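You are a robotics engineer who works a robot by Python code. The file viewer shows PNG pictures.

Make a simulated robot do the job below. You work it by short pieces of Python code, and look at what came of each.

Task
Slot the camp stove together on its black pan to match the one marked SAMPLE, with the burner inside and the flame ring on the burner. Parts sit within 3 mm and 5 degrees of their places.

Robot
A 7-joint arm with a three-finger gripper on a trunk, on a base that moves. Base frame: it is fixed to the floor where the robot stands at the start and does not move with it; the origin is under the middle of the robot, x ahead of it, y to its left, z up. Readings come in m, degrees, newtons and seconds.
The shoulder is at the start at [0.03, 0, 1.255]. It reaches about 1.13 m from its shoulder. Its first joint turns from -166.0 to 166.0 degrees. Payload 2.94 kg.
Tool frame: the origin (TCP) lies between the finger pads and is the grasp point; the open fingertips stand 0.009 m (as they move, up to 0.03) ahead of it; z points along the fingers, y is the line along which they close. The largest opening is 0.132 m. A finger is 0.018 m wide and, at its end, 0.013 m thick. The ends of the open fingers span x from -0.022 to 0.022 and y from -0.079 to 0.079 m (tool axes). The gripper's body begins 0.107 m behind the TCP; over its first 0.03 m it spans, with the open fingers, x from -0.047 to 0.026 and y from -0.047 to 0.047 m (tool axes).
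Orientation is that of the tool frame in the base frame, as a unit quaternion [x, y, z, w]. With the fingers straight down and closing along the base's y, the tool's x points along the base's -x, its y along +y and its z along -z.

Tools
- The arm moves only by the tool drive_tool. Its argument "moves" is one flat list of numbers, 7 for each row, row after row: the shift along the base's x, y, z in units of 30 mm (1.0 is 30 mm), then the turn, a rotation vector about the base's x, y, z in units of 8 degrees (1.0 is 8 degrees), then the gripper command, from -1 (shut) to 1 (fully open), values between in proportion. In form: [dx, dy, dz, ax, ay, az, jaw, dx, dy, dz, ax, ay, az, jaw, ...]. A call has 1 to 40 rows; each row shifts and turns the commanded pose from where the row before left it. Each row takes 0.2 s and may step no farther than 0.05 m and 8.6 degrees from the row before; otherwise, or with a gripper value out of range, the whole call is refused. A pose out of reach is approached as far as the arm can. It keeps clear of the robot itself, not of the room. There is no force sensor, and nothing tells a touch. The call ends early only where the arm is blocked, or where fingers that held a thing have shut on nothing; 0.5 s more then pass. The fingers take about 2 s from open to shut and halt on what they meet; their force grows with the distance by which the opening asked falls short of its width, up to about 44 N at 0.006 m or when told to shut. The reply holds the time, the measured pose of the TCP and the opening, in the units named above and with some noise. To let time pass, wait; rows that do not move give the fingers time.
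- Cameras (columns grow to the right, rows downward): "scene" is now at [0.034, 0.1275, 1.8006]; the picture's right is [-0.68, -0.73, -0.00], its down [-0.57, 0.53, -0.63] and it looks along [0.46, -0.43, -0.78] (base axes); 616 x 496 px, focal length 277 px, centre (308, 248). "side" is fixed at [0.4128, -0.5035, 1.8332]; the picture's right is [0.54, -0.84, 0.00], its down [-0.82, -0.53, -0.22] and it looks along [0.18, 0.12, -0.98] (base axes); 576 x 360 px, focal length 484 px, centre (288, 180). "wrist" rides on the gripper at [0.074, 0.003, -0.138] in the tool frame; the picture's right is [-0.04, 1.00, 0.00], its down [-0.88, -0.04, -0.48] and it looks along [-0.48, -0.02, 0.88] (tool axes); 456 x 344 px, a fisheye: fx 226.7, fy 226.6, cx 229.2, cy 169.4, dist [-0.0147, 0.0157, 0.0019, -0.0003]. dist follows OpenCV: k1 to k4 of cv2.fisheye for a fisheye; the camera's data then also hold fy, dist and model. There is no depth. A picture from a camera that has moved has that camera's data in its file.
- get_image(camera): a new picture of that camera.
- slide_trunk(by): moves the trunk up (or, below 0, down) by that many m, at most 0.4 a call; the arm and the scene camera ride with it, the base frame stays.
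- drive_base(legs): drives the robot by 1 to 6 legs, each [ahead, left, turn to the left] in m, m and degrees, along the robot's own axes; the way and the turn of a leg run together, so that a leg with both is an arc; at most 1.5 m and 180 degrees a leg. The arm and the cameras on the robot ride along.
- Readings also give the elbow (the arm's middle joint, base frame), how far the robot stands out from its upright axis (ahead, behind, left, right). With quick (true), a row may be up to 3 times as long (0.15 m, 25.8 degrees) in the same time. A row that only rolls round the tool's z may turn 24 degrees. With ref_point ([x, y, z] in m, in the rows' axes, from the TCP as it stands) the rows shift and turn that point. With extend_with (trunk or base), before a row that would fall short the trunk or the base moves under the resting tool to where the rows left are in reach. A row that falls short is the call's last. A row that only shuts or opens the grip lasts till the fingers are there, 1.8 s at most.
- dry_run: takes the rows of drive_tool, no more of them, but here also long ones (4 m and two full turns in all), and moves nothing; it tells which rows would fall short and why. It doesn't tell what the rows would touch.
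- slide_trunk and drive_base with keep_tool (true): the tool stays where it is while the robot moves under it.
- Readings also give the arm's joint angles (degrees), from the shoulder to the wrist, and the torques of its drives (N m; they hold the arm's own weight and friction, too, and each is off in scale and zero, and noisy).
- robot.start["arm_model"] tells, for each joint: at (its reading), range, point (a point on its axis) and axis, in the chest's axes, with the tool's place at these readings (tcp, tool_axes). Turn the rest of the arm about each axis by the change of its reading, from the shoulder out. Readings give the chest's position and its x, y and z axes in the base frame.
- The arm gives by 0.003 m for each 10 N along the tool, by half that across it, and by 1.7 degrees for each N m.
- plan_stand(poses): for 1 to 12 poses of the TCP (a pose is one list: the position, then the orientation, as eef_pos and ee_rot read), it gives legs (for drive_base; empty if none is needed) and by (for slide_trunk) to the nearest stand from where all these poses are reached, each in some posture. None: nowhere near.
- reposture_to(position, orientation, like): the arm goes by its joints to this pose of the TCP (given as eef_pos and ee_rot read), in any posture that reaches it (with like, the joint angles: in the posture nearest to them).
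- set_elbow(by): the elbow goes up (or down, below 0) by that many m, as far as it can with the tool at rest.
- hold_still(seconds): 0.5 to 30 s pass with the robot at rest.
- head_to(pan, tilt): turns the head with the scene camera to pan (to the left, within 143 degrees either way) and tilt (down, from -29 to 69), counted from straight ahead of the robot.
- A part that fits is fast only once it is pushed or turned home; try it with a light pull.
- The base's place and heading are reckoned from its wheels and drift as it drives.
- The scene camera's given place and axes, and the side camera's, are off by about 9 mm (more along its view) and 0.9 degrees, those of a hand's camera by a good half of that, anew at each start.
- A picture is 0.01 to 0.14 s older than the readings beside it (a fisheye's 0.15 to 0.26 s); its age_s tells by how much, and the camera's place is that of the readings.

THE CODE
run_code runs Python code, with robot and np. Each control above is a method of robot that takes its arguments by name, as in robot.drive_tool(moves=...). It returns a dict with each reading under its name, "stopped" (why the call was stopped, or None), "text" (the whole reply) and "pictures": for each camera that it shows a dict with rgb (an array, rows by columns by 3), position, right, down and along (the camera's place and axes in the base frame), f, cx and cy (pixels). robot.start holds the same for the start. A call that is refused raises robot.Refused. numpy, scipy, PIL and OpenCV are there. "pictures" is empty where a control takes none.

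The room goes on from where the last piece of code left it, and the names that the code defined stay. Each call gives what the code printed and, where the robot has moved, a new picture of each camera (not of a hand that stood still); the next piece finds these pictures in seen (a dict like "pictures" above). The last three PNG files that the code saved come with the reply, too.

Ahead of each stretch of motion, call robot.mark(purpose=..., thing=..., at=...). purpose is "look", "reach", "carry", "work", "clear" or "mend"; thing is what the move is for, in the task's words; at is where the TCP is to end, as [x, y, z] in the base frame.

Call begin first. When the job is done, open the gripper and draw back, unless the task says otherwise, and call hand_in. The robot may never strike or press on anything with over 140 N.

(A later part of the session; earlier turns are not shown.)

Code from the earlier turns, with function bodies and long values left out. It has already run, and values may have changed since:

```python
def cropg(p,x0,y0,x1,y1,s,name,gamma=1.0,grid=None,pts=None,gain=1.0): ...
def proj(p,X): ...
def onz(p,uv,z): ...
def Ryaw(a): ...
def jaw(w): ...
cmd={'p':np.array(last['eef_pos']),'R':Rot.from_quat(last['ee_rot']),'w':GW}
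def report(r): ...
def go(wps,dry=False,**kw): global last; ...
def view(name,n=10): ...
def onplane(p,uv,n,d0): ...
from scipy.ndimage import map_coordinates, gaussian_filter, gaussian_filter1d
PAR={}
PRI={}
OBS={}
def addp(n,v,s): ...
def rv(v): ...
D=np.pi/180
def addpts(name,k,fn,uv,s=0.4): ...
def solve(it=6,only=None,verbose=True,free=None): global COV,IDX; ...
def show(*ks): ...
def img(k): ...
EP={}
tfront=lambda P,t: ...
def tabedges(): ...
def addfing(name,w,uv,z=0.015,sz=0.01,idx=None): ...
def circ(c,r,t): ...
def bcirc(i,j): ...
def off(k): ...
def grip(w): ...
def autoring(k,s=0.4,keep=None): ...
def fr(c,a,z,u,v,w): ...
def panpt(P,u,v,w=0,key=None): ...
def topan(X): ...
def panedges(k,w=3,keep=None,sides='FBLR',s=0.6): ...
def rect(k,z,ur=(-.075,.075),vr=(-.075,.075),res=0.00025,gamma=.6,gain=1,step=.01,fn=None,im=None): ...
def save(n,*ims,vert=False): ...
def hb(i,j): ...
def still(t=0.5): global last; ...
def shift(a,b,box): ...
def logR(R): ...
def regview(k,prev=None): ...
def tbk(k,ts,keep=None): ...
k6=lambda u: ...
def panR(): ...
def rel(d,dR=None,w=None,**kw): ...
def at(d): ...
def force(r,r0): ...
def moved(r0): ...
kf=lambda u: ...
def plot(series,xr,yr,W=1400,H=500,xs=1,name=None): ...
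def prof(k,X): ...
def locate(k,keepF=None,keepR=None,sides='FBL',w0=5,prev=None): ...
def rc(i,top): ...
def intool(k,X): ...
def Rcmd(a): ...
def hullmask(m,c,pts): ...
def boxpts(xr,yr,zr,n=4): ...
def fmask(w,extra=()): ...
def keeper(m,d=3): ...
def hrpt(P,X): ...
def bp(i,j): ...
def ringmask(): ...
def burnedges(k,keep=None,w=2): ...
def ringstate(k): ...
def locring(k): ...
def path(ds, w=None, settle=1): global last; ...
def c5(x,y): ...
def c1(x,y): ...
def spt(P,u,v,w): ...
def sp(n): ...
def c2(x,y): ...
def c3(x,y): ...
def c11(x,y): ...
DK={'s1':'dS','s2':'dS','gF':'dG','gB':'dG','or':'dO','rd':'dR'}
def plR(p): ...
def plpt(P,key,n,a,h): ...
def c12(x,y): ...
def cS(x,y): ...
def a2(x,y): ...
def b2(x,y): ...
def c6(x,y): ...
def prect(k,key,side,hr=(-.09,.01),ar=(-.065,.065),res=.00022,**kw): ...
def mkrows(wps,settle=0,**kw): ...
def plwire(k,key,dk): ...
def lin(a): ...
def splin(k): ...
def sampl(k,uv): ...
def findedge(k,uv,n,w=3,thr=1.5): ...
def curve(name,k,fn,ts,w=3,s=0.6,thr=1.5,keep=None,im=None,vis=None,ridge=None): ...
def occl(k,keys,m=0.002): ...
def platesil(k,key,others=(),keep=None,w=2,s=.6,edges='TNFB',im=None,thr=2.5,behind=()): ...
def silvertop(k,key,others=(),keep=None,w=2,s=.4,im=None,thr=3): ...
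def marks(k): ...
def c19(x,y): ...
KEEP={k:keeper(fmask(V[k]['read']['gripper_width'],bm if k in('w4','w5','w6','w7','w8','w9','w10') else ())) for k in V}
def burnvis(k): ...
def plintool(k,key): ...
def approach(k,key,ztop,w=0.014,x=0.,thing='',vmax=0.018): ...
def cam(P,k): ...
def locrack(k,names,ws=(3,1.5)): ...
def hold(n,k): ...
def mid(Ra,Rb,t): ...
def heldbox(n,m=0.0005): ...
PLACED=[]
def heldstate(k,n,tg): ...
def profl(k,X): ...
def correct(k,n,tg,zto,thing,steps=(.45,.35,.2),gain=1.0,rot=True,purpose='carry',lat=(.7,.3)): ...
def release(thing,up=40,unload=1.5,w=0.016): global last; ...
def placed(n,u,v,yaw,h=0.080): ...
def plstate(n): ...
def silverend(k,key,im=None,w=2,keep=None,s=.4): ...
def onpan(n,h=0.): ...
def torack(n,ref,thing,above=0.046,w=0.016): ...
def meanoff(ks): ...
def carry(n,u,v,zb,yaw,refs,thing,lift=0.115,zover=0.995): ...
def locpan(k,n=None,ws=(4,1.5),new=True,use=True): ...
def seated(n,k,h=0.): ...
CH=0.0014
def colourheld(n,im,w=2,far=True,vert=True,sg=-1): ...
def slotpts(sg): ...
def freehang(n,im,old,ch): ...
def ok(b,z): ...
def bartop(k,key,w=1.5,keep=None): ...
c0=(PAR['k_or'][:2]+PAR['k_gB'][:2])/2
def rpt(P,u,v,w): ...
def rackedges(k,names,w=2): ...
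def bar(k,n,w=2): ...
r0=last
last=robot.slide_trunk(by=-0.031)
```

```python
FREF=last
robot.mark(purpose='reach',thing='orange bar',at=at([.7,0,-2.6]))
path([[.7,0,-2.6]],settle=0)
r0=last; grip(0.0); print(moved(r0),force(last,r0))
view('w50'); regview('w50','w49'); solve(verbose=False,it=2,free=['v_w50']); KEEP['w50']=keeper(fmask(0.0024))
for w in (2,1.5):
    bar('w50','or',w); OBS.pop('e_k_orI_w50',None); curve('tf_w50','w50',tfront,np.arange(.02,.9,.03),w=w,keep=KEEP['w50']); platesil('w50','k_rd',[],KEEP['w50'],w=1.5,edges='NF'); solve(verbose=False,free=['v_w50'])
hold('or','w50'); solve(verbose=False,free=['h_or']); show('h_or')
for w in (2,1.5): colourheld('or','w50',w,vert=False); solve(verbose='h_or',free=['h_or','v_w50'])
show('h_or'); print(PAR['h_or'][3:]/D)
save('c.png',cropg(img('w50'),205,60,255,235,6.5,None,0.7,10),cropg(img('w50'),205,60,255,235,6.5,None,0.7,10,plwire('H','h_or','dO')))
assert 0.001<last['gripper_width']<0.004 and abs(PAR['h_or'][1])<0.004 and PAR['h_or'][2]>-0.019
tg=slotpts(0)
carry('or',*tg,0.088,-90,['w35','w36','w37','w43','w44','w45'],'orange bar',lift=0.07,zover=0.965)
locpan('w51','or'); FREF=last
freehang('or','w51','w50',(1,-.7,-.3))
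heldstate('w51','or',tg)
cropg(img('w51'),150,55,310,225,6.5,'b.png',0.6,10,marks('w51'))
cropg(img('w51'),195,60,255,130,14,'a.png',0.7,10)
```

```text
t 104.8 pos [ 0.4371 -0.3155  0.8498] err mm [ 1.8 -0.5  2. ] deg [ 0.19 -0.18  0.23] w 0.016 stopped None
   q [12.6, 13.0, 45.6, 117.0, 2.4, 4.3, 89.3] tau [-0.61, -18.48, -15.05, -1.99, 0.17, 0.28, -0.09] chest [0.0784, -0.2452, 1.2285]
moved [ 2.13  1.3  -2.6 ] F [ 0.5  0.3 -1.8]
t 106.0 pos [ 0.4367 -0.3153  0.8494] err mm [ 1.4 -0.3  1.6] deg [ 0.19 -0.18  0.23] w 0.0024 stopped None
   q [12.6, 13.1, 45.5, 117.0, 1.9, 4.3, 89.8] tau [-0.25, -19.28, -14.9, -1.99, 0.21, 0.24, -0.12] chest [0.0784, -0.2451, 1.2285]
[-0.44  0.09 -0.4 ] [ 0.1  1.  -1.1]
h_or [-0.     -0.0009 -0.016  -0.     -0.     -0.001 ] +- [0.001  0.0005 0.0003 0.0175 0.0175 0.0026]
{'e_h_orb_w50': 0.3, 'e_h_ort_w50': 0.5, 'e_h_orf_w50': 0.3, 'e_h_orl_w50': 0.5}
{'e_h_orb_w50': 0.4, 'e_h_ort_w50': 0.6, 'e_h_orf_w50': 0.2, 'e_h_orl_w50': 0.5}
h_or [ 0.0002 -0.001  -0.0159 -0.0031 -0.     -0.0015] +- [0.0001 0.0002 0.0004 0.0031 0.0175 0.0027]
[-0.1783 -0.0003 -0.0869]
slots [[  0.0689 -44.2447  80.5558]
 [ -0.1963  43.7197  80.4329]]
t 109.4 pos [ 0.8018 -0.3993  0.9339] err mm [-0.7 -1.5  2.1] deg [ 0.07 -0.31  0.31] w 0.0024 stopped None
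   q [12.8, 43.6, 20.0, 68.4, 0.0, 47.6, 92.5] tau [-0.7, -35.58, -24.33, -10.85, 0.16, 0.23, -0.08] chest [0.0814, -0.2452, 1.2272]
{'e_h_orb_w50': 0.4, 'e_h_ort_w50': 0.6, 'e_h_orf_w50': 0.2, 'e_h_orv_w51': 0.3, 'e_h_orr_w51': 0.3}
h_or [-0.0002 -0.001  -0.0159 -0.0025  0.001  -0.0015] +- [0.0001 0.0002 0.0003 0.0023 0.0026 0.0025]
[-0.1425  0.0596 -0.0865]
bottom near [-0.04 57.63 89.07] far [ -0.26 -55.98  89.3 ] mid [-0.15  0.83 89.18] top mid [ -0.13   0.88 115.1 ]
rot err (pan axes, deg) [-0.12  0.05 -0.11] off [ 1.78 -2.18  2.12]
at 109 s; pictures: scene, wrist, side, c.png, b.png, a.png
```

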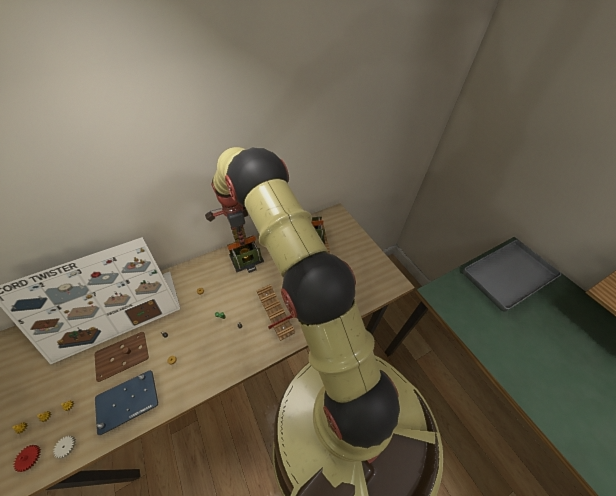

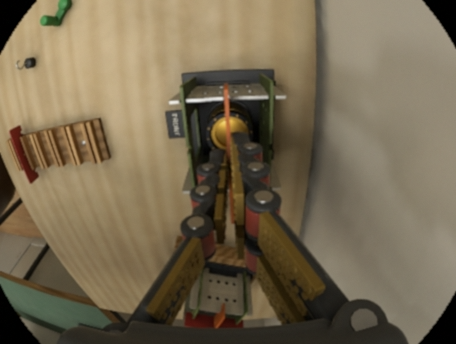

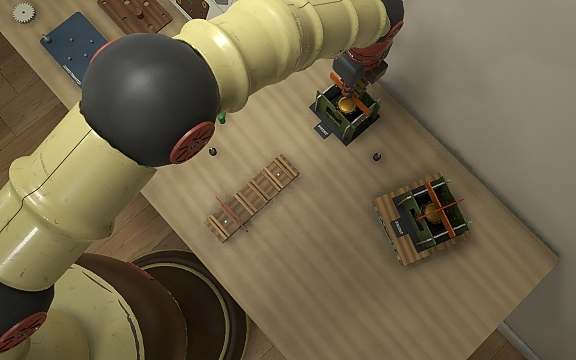

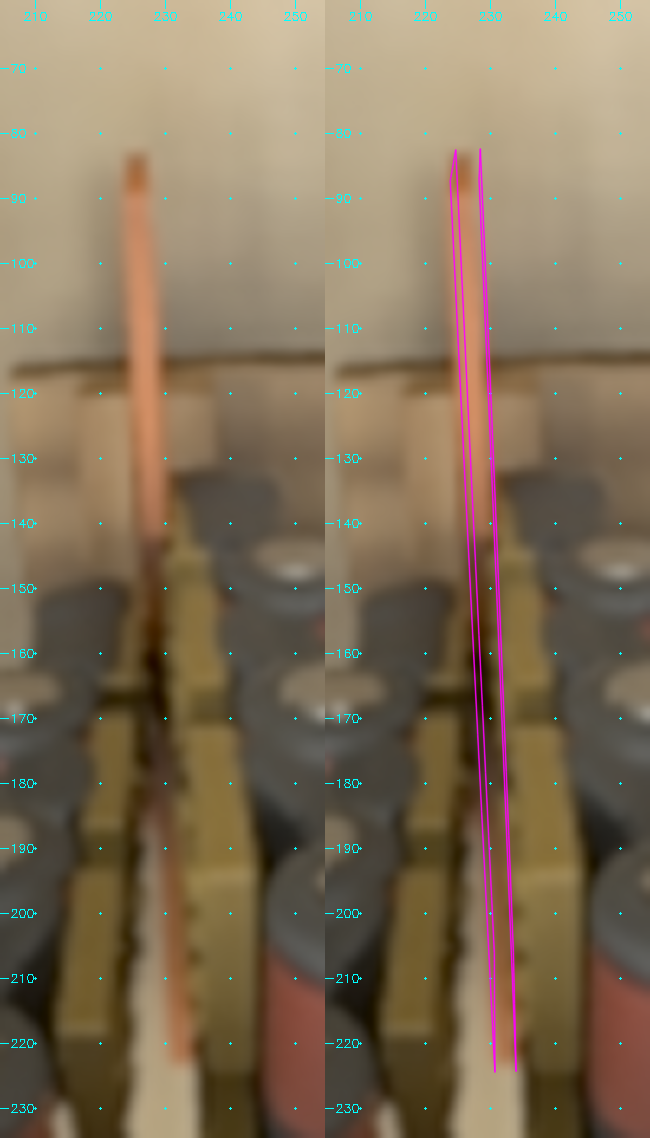

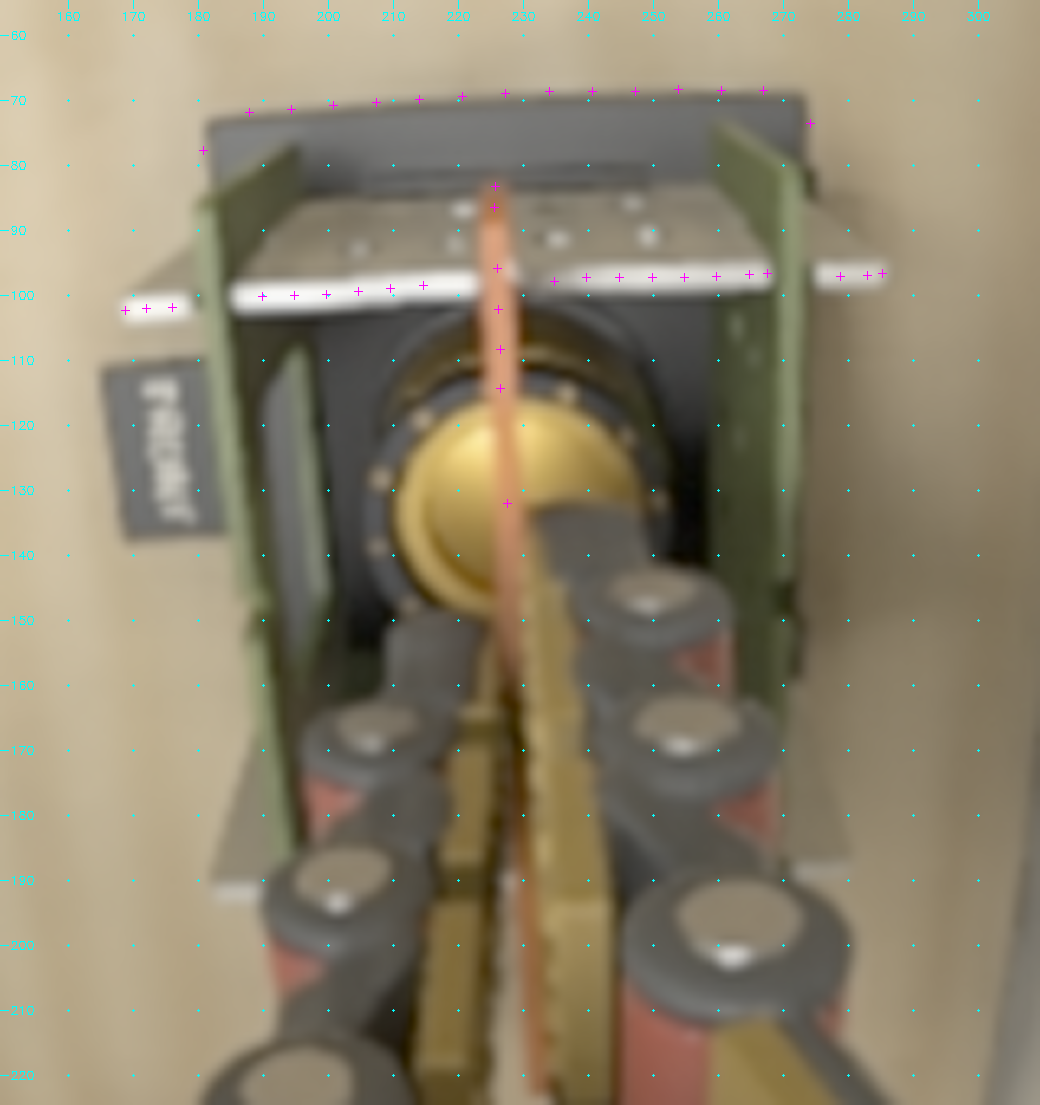

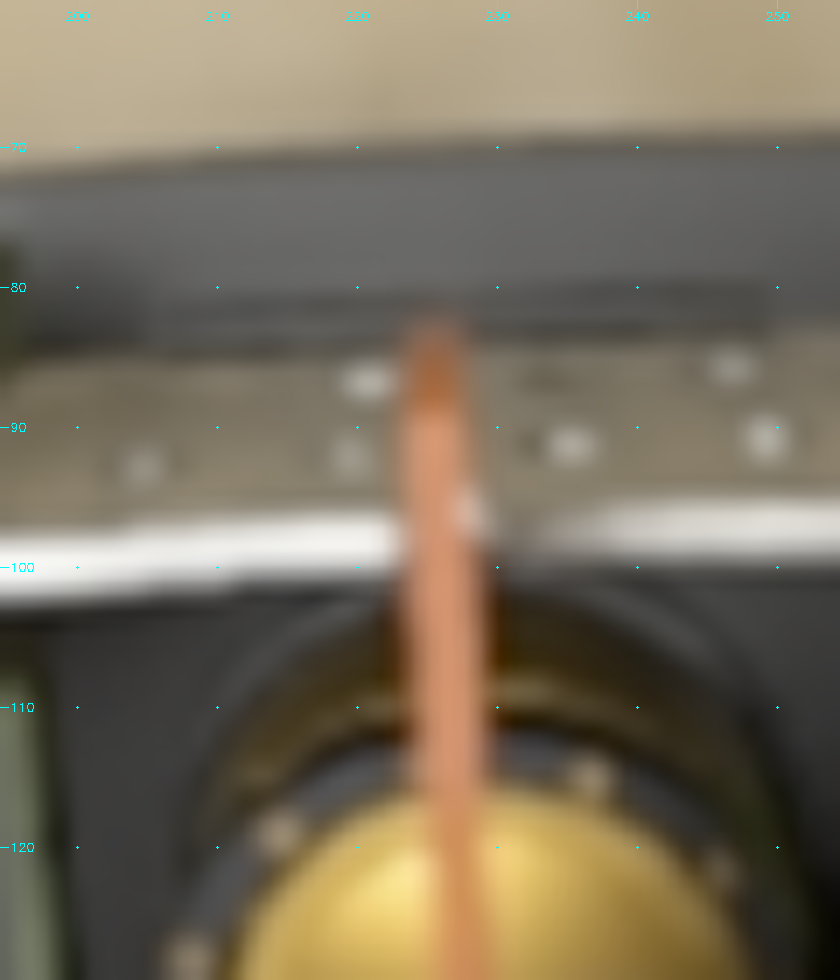

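```python
def greentop(k,key,w=1.5):
    a=np.r_[np.linspace(.007,.038,6),.051]
    c=(cam(PAR,k)['position']-PAR[key][:3])@plR(PAR[key])
    curve(f'e_{key}r_{k}',k,lambda P,t:plpt(P,key,0,t,0),np.r_[-a,a],w=w,s=.7,keep=KEEP[k],ridge=(.0014,(-.2,1,-.8)),thr=1.5,vis=occl(k,[o for o in PLACED if o!=key]))
addp('pr',[0.0004,-0.0005,0.046,0],[.001,.001,.003,1])
def prd(P,i): r=P['pr']; a=r[3]+np.asarray(i)*30*D; return panpt(P,r[0]+P['ring'][3]*np.cos(a),r[1]+P['ring'][3]*np.sin(a),r[2])
X=topan(onz(cam(PAR,'w21'),(190+598/7-.5,50+466/7-.5),0.849)); PAR['pr'][3]=np.arctan2(X[1]+.0005,X[0]-.0004)
def dots(k,rad=1.6):
    X=prd(PAR,np.arange(12)); uv=proj(cam(PAR,k),X); ok=KEEP[k](uv)&occl(k,VP.get(k,PLACED))(X)
    a=lin(img(k))[...,2]*255; g=gaussian_filter(a,0.8)-gaussian_filter(a,1.8); xs=np.arange(-rad,rad+.01,.1); out=[]; idx=[]
    for i in np.where(ok)[0]:
        Xg,Yg=np.meshgrid(uv[i,0]+xs,uv[i,1]+xs); Z=map_coordinates(g,[Yg,Xg],order=3); j=np.unravel_index(Z.argmax(),Z.shape)
        if min(j)>0 and max(j)<len(xs)-1 and Z.max()>0.8: out.append((Xg[j],Yg[j])); idx.append(i)
    OBS.pop('dots_'+k,None)
    if idx: addpts('dots_'+k,k,lambda P:prd(P,idx),out,0.6); EP['dots_'+k]=(k,np.array(out))
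VP={k:[] for k in ['w21','w23','w25','w29','w31']}; VP.update({k:['p_s1','p_s2'] for k in ['w34','w37','w39','w40']})
for it in range(2):
    for k in list(VP)+['w43','w46','w47','w51']: dots(k)
    for k in ['w40','w43','w44','w46','w47','w51']: greentop(k,'p_gB')
    for k in ['w47','w51']: greentop(k,'p_gF')
    for n in('gB','gF'): onpan(n); PRI['p_'+n][1][:]=[.0006,.0006,.003,.5*D,.4*D,1*D]
    solve(verbose='w51' if it else False,it=3)
show('pr'); [plstate(n) for n in('s1','s2','gB','gF')]
_locpan2=locpan
def locpan(k,n=None,**kw):
    _locpan2(k,n,**kw)
    dots(k); greentop(k,'p_gB'); greentop(k,'p_gF'); solve(verbose=False,free=['v_'+k])
tg=slotpts(0); tg[1]=-0.0001
correct('w51','or',tg,76,'orange bar',steps=(.3,.3,.22,.18),gain=0.65,lat=(1,),rot=False)
locpan('w52','or'); b,e=heldstate('w52','or',tg)
cropg(img('w52'),150,55,310,235,6,'b.png',0.6,10,marks('w52'))
```

```text
{'rd_w51': 0.6, 'panF_w51': 0.0, 'panB_w51': 0.8, 'panL_w51': 0.3, 'e_p_s2r_w51': 0.3, 'e_p_s2c01_w51': 0.2, 'e_p_s2c0-1_w51': 0.1, 'e_p_s2c2-1_w51': 0.2, 'e_h_orv_w51': 0.3, 'e_h_orr_w51': 0.3, 'dots_w51': 0.4, 'e_p_gBr_w51': 0.7, 'e_p_gFr_w51': 0.4}
pr [-0.0006 -0.0002  0.0474 -3.0106] +- [0.0001 0.0001 0.0002 0.0029]
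s1 top [-47.35 -44.26  80.59] [  0.06 -44.18  80.57] [ 47.47 -44.11  80.55] bottom mid [  0.02 -43.98   0.16]
s2 top [-47.65  43.47  80.38] [-0.24 43.68 80.38] [47.17 43.89 80.38] bottom mid [-0.24 43.65 -0.04]
gB top [36.02 56.7  80.23] [35.94 -0.23 80.22] [ 35.86 -57.15  80.22] bottom mid [35.94 -0.22 -0.04]
gF top [-36.42  56.6   80.27] [-36.43  -0.32  80.27] [-36.43 -57.25  80.27] bottom mid [-36.43  -0.32   0.01]
slots [[  0.0639 -44.1825  80.5694]
 [ -0.2431  43.6822  80.3762]]
bottom near [ 0.2  57.51 89.49] far [ -0.04 -56.08  89.71] mid [ 0.08  0.72 89.6 ] top mid [  0.12   0.77 115.48]
rot err (pan axes, deg) [-0.11  0.09 -0.12] off [ 2.05 -2.08  2.44]
cmd [ -0.05  -0.47 -13.6 ] [ 0. -0.  0.]
t 111.3 pos [ 0.8036 -0.4     0.9226] err mm [ 1.2 -1.7  4.4] deg [ 0.07 -0.31  0.31] w 0.0024 stopped None
   q [12.8, 44.5, 20.4, 68.0, 0.0, 46.6, 92.6] tau [-0.4, -35.89, -23.68, -10.1, 0.26, 0.3, -0.15] chest [0.0816, -0.2452, 1.2272]
moved [  1.92  -0.2  -11.3 ] F [0.8 0.  0.1]
bottom near [-0.34 57.69 75.54] far [ -0.58 -55.89  75.76] mid [-0.46  0.9  75.65] top mid [ -0.41   0.95 101.53]
rot err (pan axes, deg) [-0.11  0.1  -0.12] off [ 1.57 -1.44  2.09]
at 111 s; pictures: scene, wrist, side, b.png
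```

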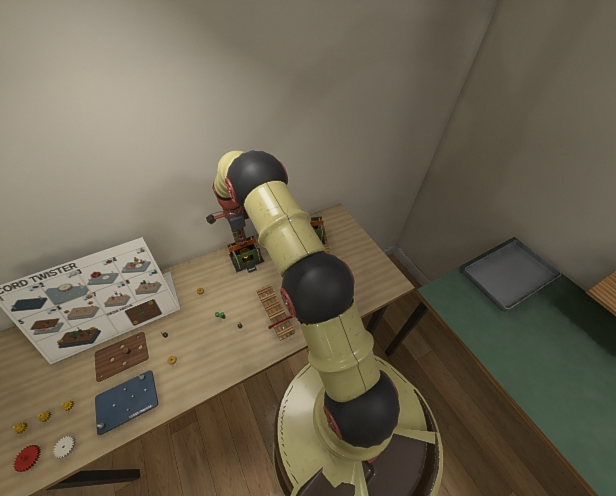

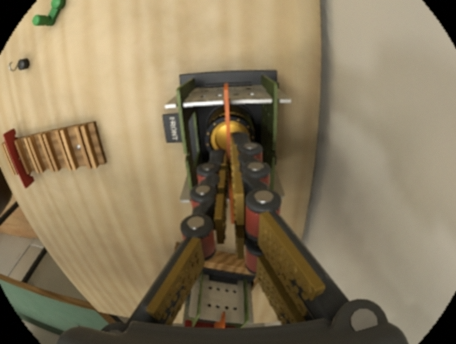

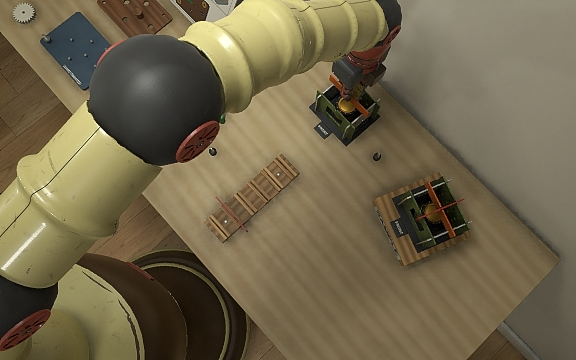

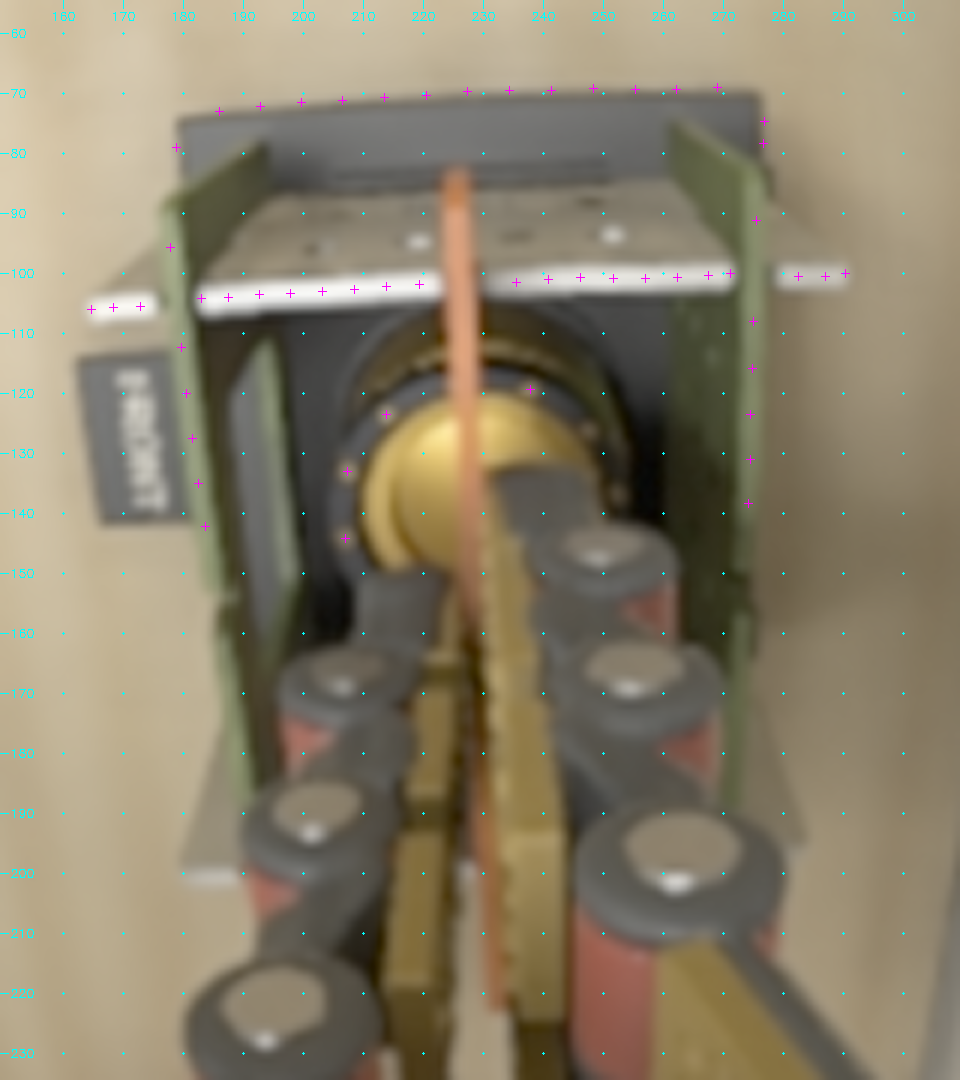

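```python
correct('w52','or',tg,65.5,'orange bar',steps=(.15,.3,.3,.25),gain=0.75,lat=(1,),rot=False,purpose='work')
locpan('w53','or'); b,e=heldstate('w53','or',tg)
cropg(img('w53'),150,55,310,235,6,'b.png',0.6,10,marks('w53')+plwire('H','h_or','dO'))
```

```text
bottom near [-0.34 57.69 75.54] far [ -0.58 -55.89  75.76] mid [-0.46  0.9  75.65] top mid [ -0.41   0.95 101.53]
rot err (pan axes, deg) [-0.11  0.1  -0.12] off [ 1.57 -1.44  2.09]
cmd [  0.34  -0.68 -10.15] [ 0. -0.  0.]
t 112.3 pos [ 0.803  -0.3999  0.9124] err mm [ 0.5 -0.9  4.3] deg [ 0.14 -0.4   0.31] w 0.0024 stopped None
   q [12.9, 45.4, 20.5, 67.5, 0.2, 46.2, 92.4] tau [-0.77, -34.13, -22.93, -10.18, 0.19, 0.09, -0.1] chest [0.0807, -0.2455, 1.2281]
moved [ -0.61  -0.06 -10.2 ] F [-0.4 -0.1  2.6]
bottom near [-0.25 57.17 68.12] far [ -0.38 -56.41  67.93] mid [-0.31  0.38 68.03] top mid [-0.29  0.34 93.9 ]
rot err (pan axes, deg) [ 0.1   0.06 -0.07] off [ 1.34 -1.43  4.62]
at 112 s; pictures: scene, wrist, side, b.png
```

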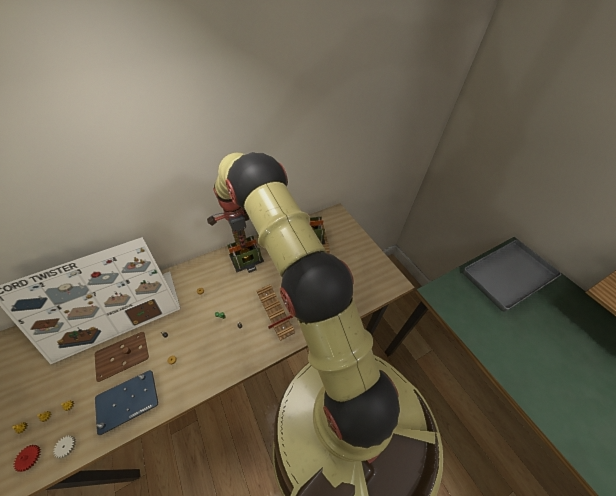

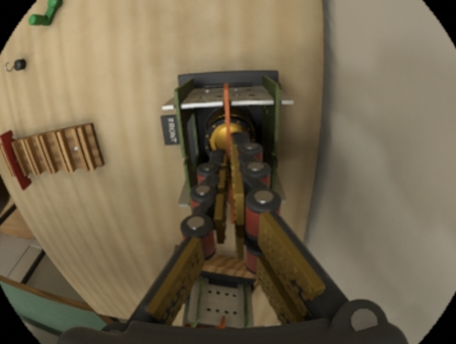

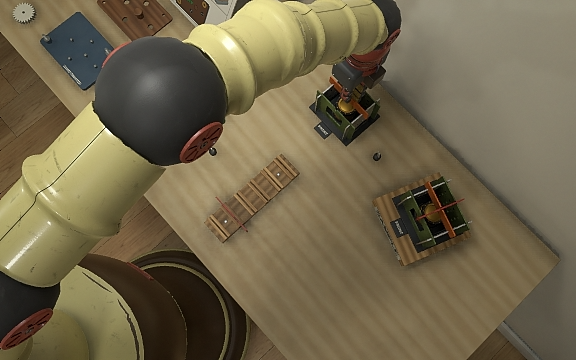

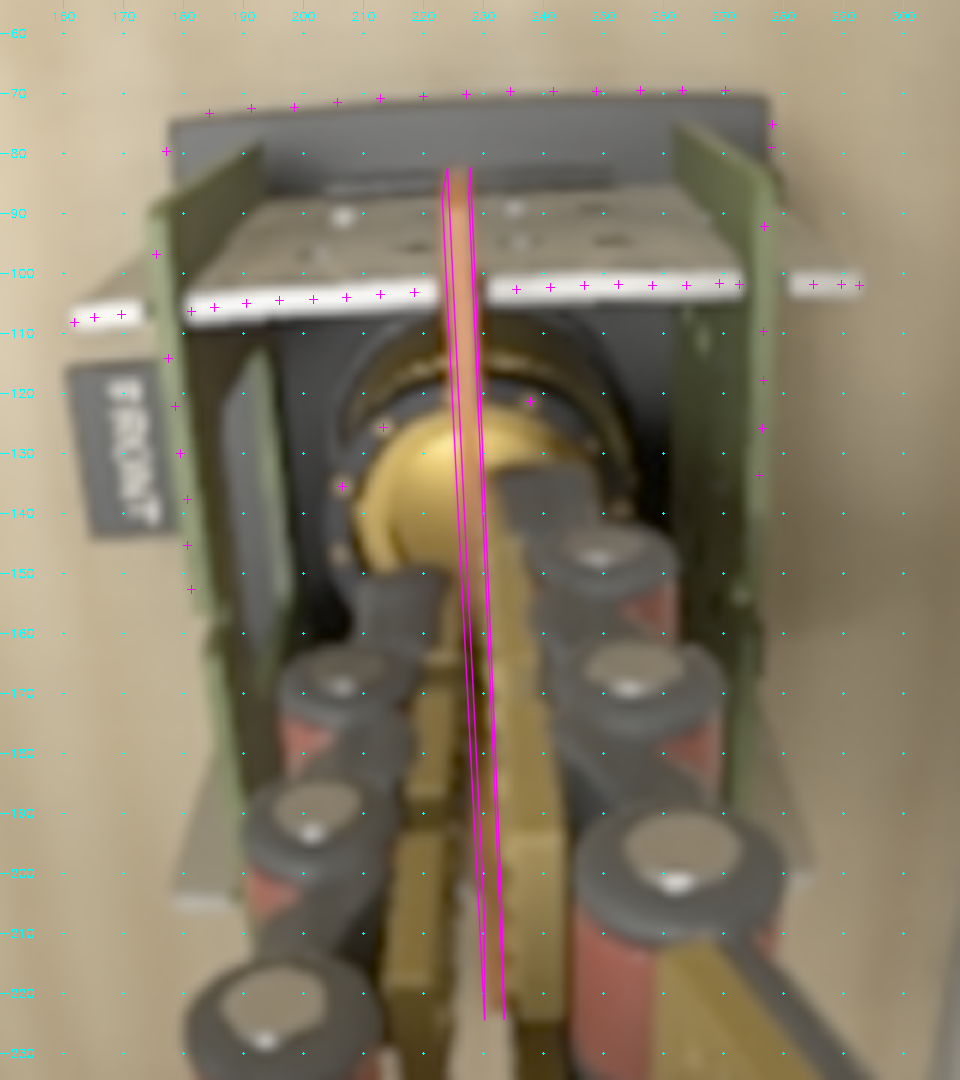

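```python
release('orange bar',unload=1.0,up=30)
placed('or',-0.0003,0.0002,0,h=0.094); locpan('w54')
cropg(img('w54'),150,55,310,235,6,'a.png',0.6,10,plwire('w54','p_or','dO'))
def torack(n,ref,thing,above=0.046,w=0.016,x=0.):
    o,oR=off(ref); Rg=oR.inv()*Ryaw(PAR['k_'+n][3]/D-90); tgt=plpt(PAR,'k_'+n,0,-x,0)+[0,0,above]
    robot.mark(purpose='reach',thing=thing,at=[float(x) for x in tgt])
    p0=cmd['p'].copy(); p1=tgt-o; Ra=cmd['R']; zt=max(0.955,p0[2]+.01)
    a=p0+(p1-p0)*.2; a[2]=zt; b=p0+(p1-p0)*.92; b[2]=max(p1[2]+.02,min(zt,p1[2]+.04))
    go([(a,mid(Ra,Rg,.12),w),(b,mid(Ra,Rg,.97),w),(p1,Rg,w)],blend=0.04,amax=8.2,settle=1)
torack('rd','w49','red bar',above=0.040,x=0.028)
view('w55'); regview('w55'); solve(verbose=False,it=2,free=['v_w55']); KEEP['w55']=KEEP['w48']
save('b.png',cropg(img('w55'),195,40,295,215,6,None,0.7,10),cropg(img('w55'),195,40,295,215,6,None,0.7,10,plwire('w55','k_rd','dR')))
```

```text
t 114.4 pos [ 0.8023 -0.3994  0.9419] err mm [-0.2 -0.4  2.8] deg [ 0.16 -0.24  0.31] w 0.0159 stopped None
   q [12.8, 43.2, 19.9, 68.3, 0.2, 48.3, 92.4] tau [-0.35, -35.91, -24.49, -10.56, 0.22, 0.29, -0.06] chest [0.0825, -0.2456, 1.2282]
t 117.7 pos [ 0.4675 -0.3538  0.873 ] err mm [ 2.3 -1.8  1.3] deg [ 0.08 -0.26  0.37] w 0.0159 stopped None
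   q [17.2, 12.9, 42.7, 113.9, 0.5, 10.3, 86.5] tau [-0.86, -19.67, -16.31, -3.88, 0.11, 0.3, -0.11] chest [0.0795, -0.2441, 1.2304]
at 118 s; pictures: scene, wrist, side, a.png, b.png
```

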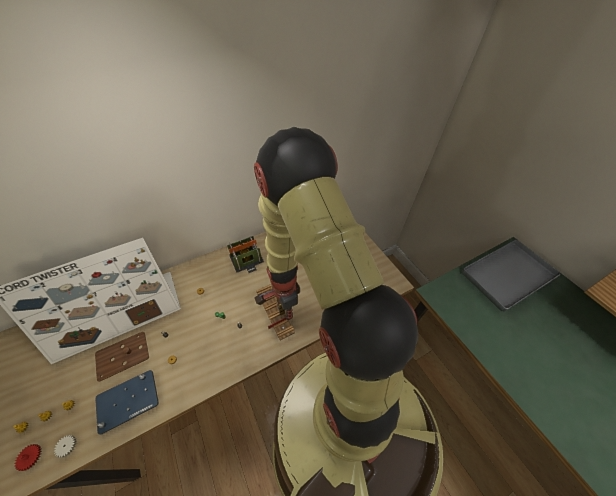

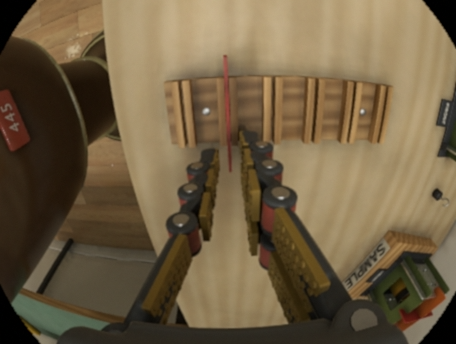

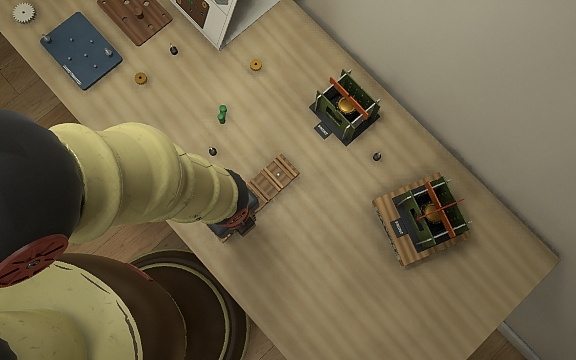

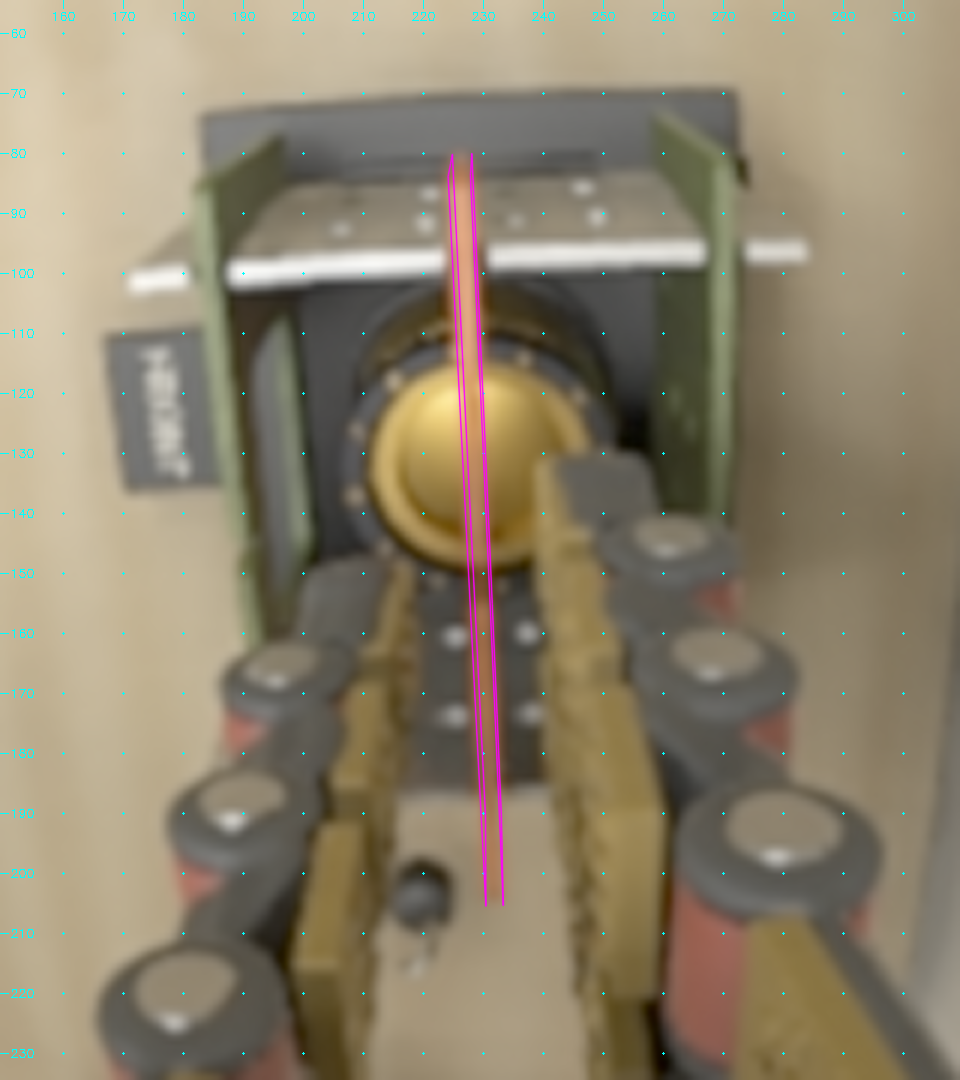

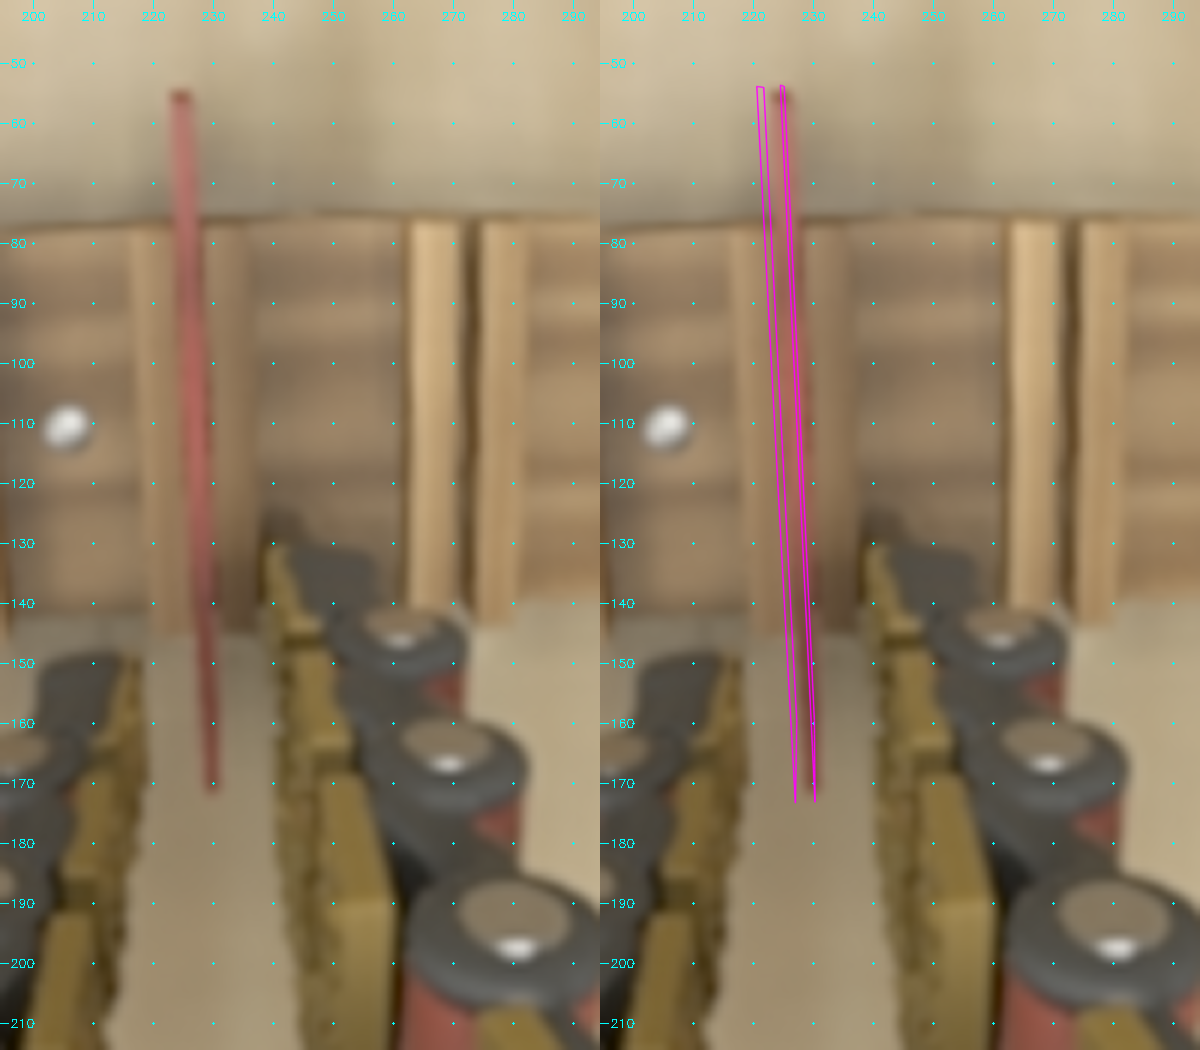

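```python
def redbar(k,key,w,im=None):
    kk=im or k
    curve(f'e_{key}I_{kk}',k,lambda P,t:plpt(P,key,0,t*P['dR'][0],0),np.linspace(-.9,.9,19),w=w,s=.5,keep=KEEP[k] if im is None else (lambda u:u[:,1]<130),ridge=(.0015,(1,-1.4,0)),thr=1,im=im)
    curve(f'e_{key}b_{kk}',k,lambda P,t:plpt(P,key,t,P['dR'][0],-.013),[0.],w=min(w,2),s=.3,im=im)
    if im is None: curve(f'e_{key}f_{kk}',k,lambda P,t:plpt(P,key,t,-P['dR'][0]+CH,0),[0.],w=min(w,2),s=.3,im=im)
for w in (3,2,1.5):
    redbar('w55','k_rd',w); curve('tf_w55','w55',tfront,np.arange(.02,.9,.03),w=w,keep=KEEP['w55']); solve(verbose=False,free=['v_w55'])
solve(verbose='w55',it=2); show('k_rd','dR'); plintool('w55','k_rd'); print(off('w55')[0]*1000)
approach('w55','k_rd',0.018,w=0.016,x=0.028,thing='red bar',vmax=0.012)
view('w56'); regview('w56'); solve(verbose=False,it=2,free=['v_w56']); KEEP['w56']=KEEP['w48']
for w in (3,2,1.5):
    redbar('w56','k_rd',w); curve('tf_w56','w56',tfront,np.arange(.02,.9,.03),w=w,keep=KEEP['w56']); solve(verbose='w56' if w<2 else False,free=['v_w56'])
plintool('w56','k_rd'); print(off('w56')[0]*1000)
save('b.png',cropg(img('w56'),195,40,295,215,6,None,0.7,10),cropg(img('w56'),195,40,295,215,6,None,0.7,10,marks('w56')))
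```

```text
{'rd_w55': 0.5, 'e_k_rdI_w55': 0.4, 'e_k_rdb_w55': 0.1, 'e_k_rdf_w55': 0.0, 'tf_w55': 0.3}
k_rd [ 0.4721 -0.326   0.8336 -0.246  -0.     -0.    ] +- [0.0003 0.0003 0.0008 0.003  0.0034 0.0017]
dR [0.0488 0.0259 0.0014] +- [0.0001 0.0003 0.    ]
k_rd in tool [28.3932 -0.299  39.8292] along [57.2956  0.1295  0.0021] up [  0.0022  -0.003  -57.2958]
[ 0.2872 -1.6955  1.7356]
d [ -0.1957   0.4536 -21.8292] dR [ 0.0003 -0.0013 -0.1295]
t 118.6 pos [ 0.4667 -0.3527  0.8525] err mm [ 1.7 -1.2  2.7] deg [ 0.08 -0.26  0.5 ] w 0.0159 stopped None
   q [17.0, 14.2, 43.8, 112.9, 0.6, 8.9, 86.6] tau [0.23, -20.53, -15.5, -3.07, 0.3, 0.15, -0.15] chest [0.0788, -0.245, 1.2231]
[ -1.06   0.85 -20.5 ] [ 0.7  2.  -0.4]
{'rd_w56': 0.6, 'e_k_rdI_w56': 0.4, 'e_k_rdb_w56': 0.5, 'e_k_rdf_w56': 0.7, 'tf_w56': 0.4}
k_rd in tool [27.3264 -0.6195 18.6645] along [57.2957  0.1113  0.0087] up [  0.0089  -0.1053 -57.2957]
[ 1.0743 -1.1996  2.3957]
at 119 s; pictures: scene, wrist, side, b.png
```

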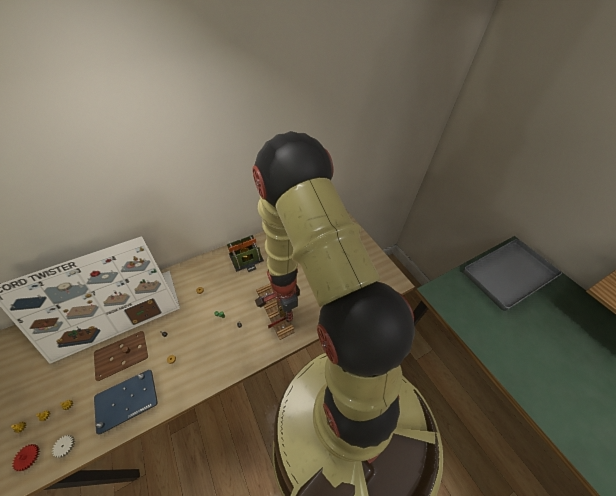

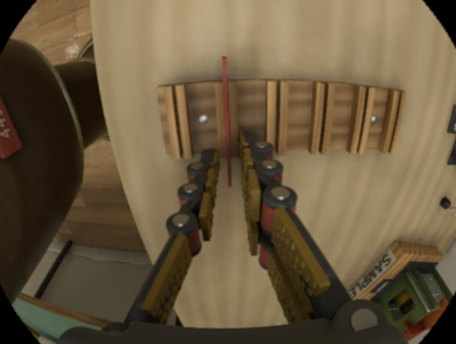

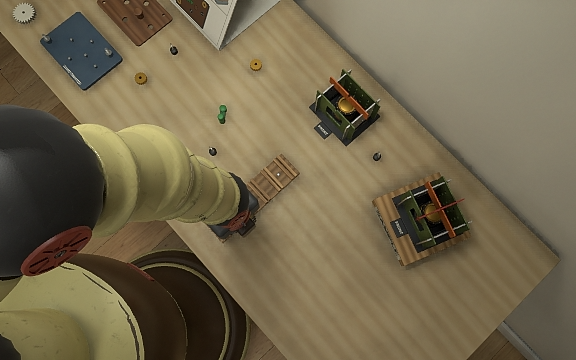

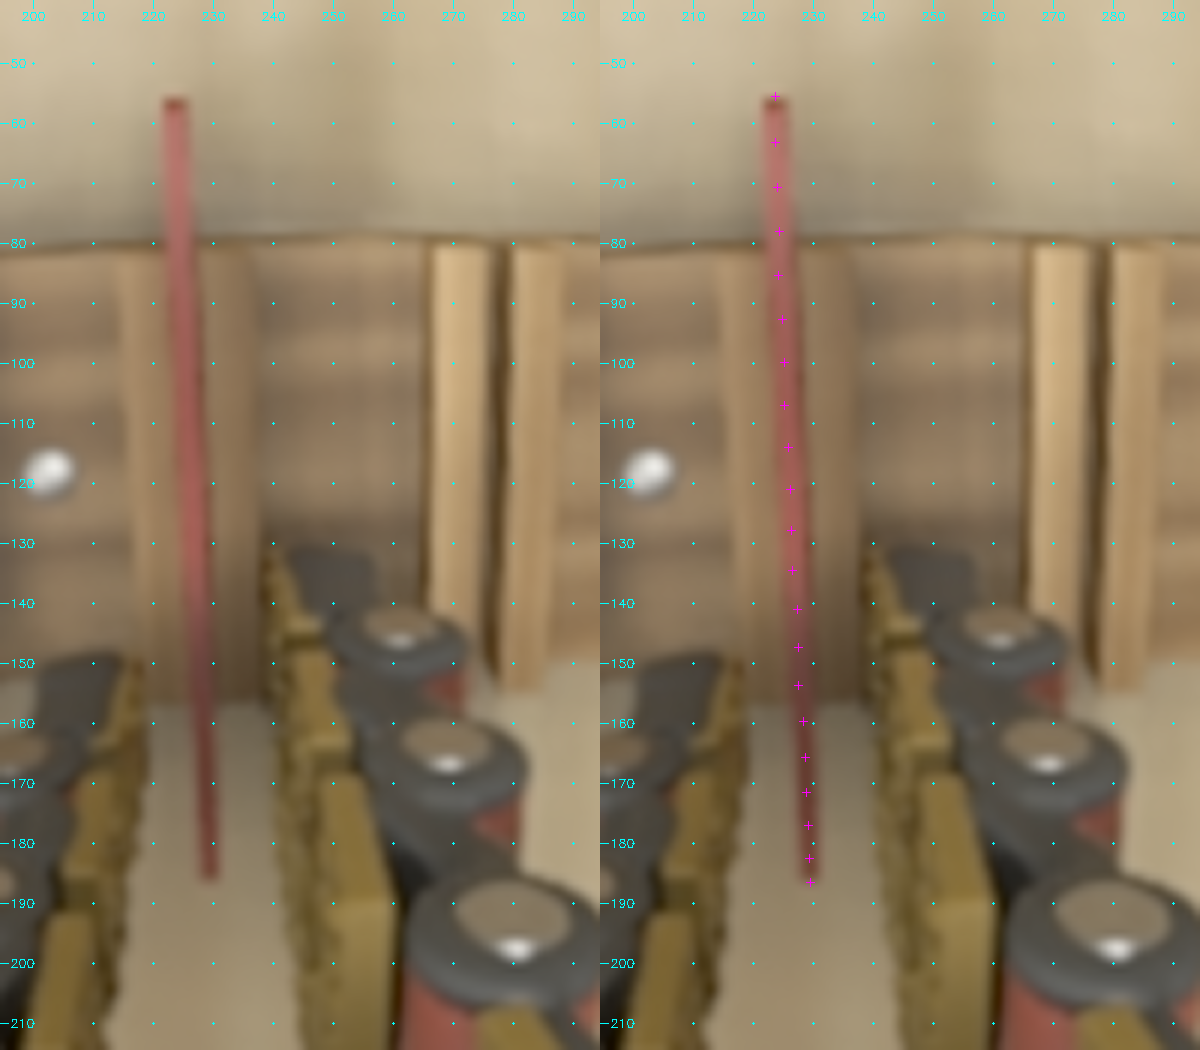

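```python
r0=last
dp=panR()@np.array([-.4,0,-1.0])/1000
last=robot.drive_tool(moves=[*map(float,dp/0.03),0,0,0,jaw(0.016), 0,0,0,0,0,0,-1]); cmd['p']=cmd['p']+dp; cmd['w']=0.; report(last); print(moved(r0),force(last,r0))
view('w57'); regview('w57','w56'); solve(verbose=False,it=2,free=['v_w57']); KEEP['w57']=KEEP['w50']
curve('tf_w57','w57',tfront,np.arange(.02,.9,.03),w=2,keep=KEEP['w57']); solve(verbose=False,free=['v_w57'])
hold('rd','w57'); PRI['h_rd'][0][[0,3,4]]=[-.00015,-.15*D,.05*D]; PRI['h_rd'][1][[0,3,4]]=[.0002,.3*D,.3*D]; solve(verbose=False,free=['h_rd'])
redbar('H','h_rd',1.5,'w57'); solve(verbose='h_rd',free=['h_rd']); show('h_rd')
assert 0.001<last['gripper_width']<0.004 and abs(PAR['h_rd'][1]-0.028)<0.002
tg=np.array([-0.0002,-0.0001])
o1,oR1=meanoff(['w51','w52']); o2,oR2=meanoff(['w21','w22','w23','w28','w29']); print(o1,o2)
_mo=meanoff
meanoff=lambda ks:((o1+o2)/2*[1,1,0]+[0,0,o1[2]],oR2)
carry('rd',*tg,0.103,0,[],'red bar',lift=0.075,zover=0.985)
meanoff=_mo
locpan('w58','rd'); FREF=last
OBS.pop('e_h_rdI_w57'); redbar('H','h_rd',1.5,'w58'); solve(verbose='h_rd',free=['h_rd']); show('h_rd'); print(PAR['h_rd'][3:]/D)
heldstate('w58','rd',tg)
cropg(img('w58'),145,35,310,200,6.5,'b.png',0.6,10,marks('w58')+plwire('w58','p_or','dO'))
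save('a.png',cropg(img('w57'),195,45,265,200,7,None,0.7,10),cropg(img('w58'),195,45,265,200,7,None,0.7,10))
```

```text
t 119.9 pos [ 0.4648 -0.3519  0.8518] err mm [ 0.2 -0.5  3. ] deg [ 0.17 -0.19  0.09] w 0.0028 stopped None
   q [17.1, 14.4, 43.8, 112.8, 0.4, 8.8, 87.1] tau [-0.27, -20.33, -15.76, -3.53, 0.2, 0.23, -0.1] chest [0.0785, -0.2449, 1.2231]
[-2.04  0.27 -0.7 ] [-0.3 -0.9  0. ]
{'e_h_rdI_w57': 0.7, 'e_h_rdb_w57': 0.4}
h_rd [-0.0001  0.028  -0.0177 -0.0022  0.0009  0.0007] +- [0.0001 0.0002 0.0003 0.0039 0.0052 0.0026]
[ 0.0012 -0.0022  0.0023] [ 0.0001 -0.0029  0.0011]
t 124.5 pos [ 0.8307 -0.408   0.9506] err mm [ 1.2 -1.3  3.3] deg [ 0.02 -0.22  0.24] w 0.0028 stopped None
   q [13.0, 46.4, 17.7, 62.7, 0.1, 52.8, 2.1] tau [-0.19, -36.91, -24.79, -11.46, 0.33, 0.37, -0.15] chest [0.0826, -0.245, 1.2229]
{'e_h_rdb_w57': 0.4, 'e_h_rdI_w58': 0.3}
h_rd [-0.0001  0.028  -0.0177 -0.002   0.0009  0.0007] +- [0.0001 0.0002 0.0003 0.0039 0.0052 0.0026]
[-0.117   0.05    0.0397]
bottom near [-48.31   0.44 103.35] far [ 49.39   0.53 103.33] mid [  0.54   0.49 103.34] top mid [  0.54   0.53 129.24]
rot err (pan axes, deg) [-0.09  0.01  0.05] off [ 1.81 -1.62  2.61]
at 125 s; pictures: scene, wrist, side, b.png, a.png
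```

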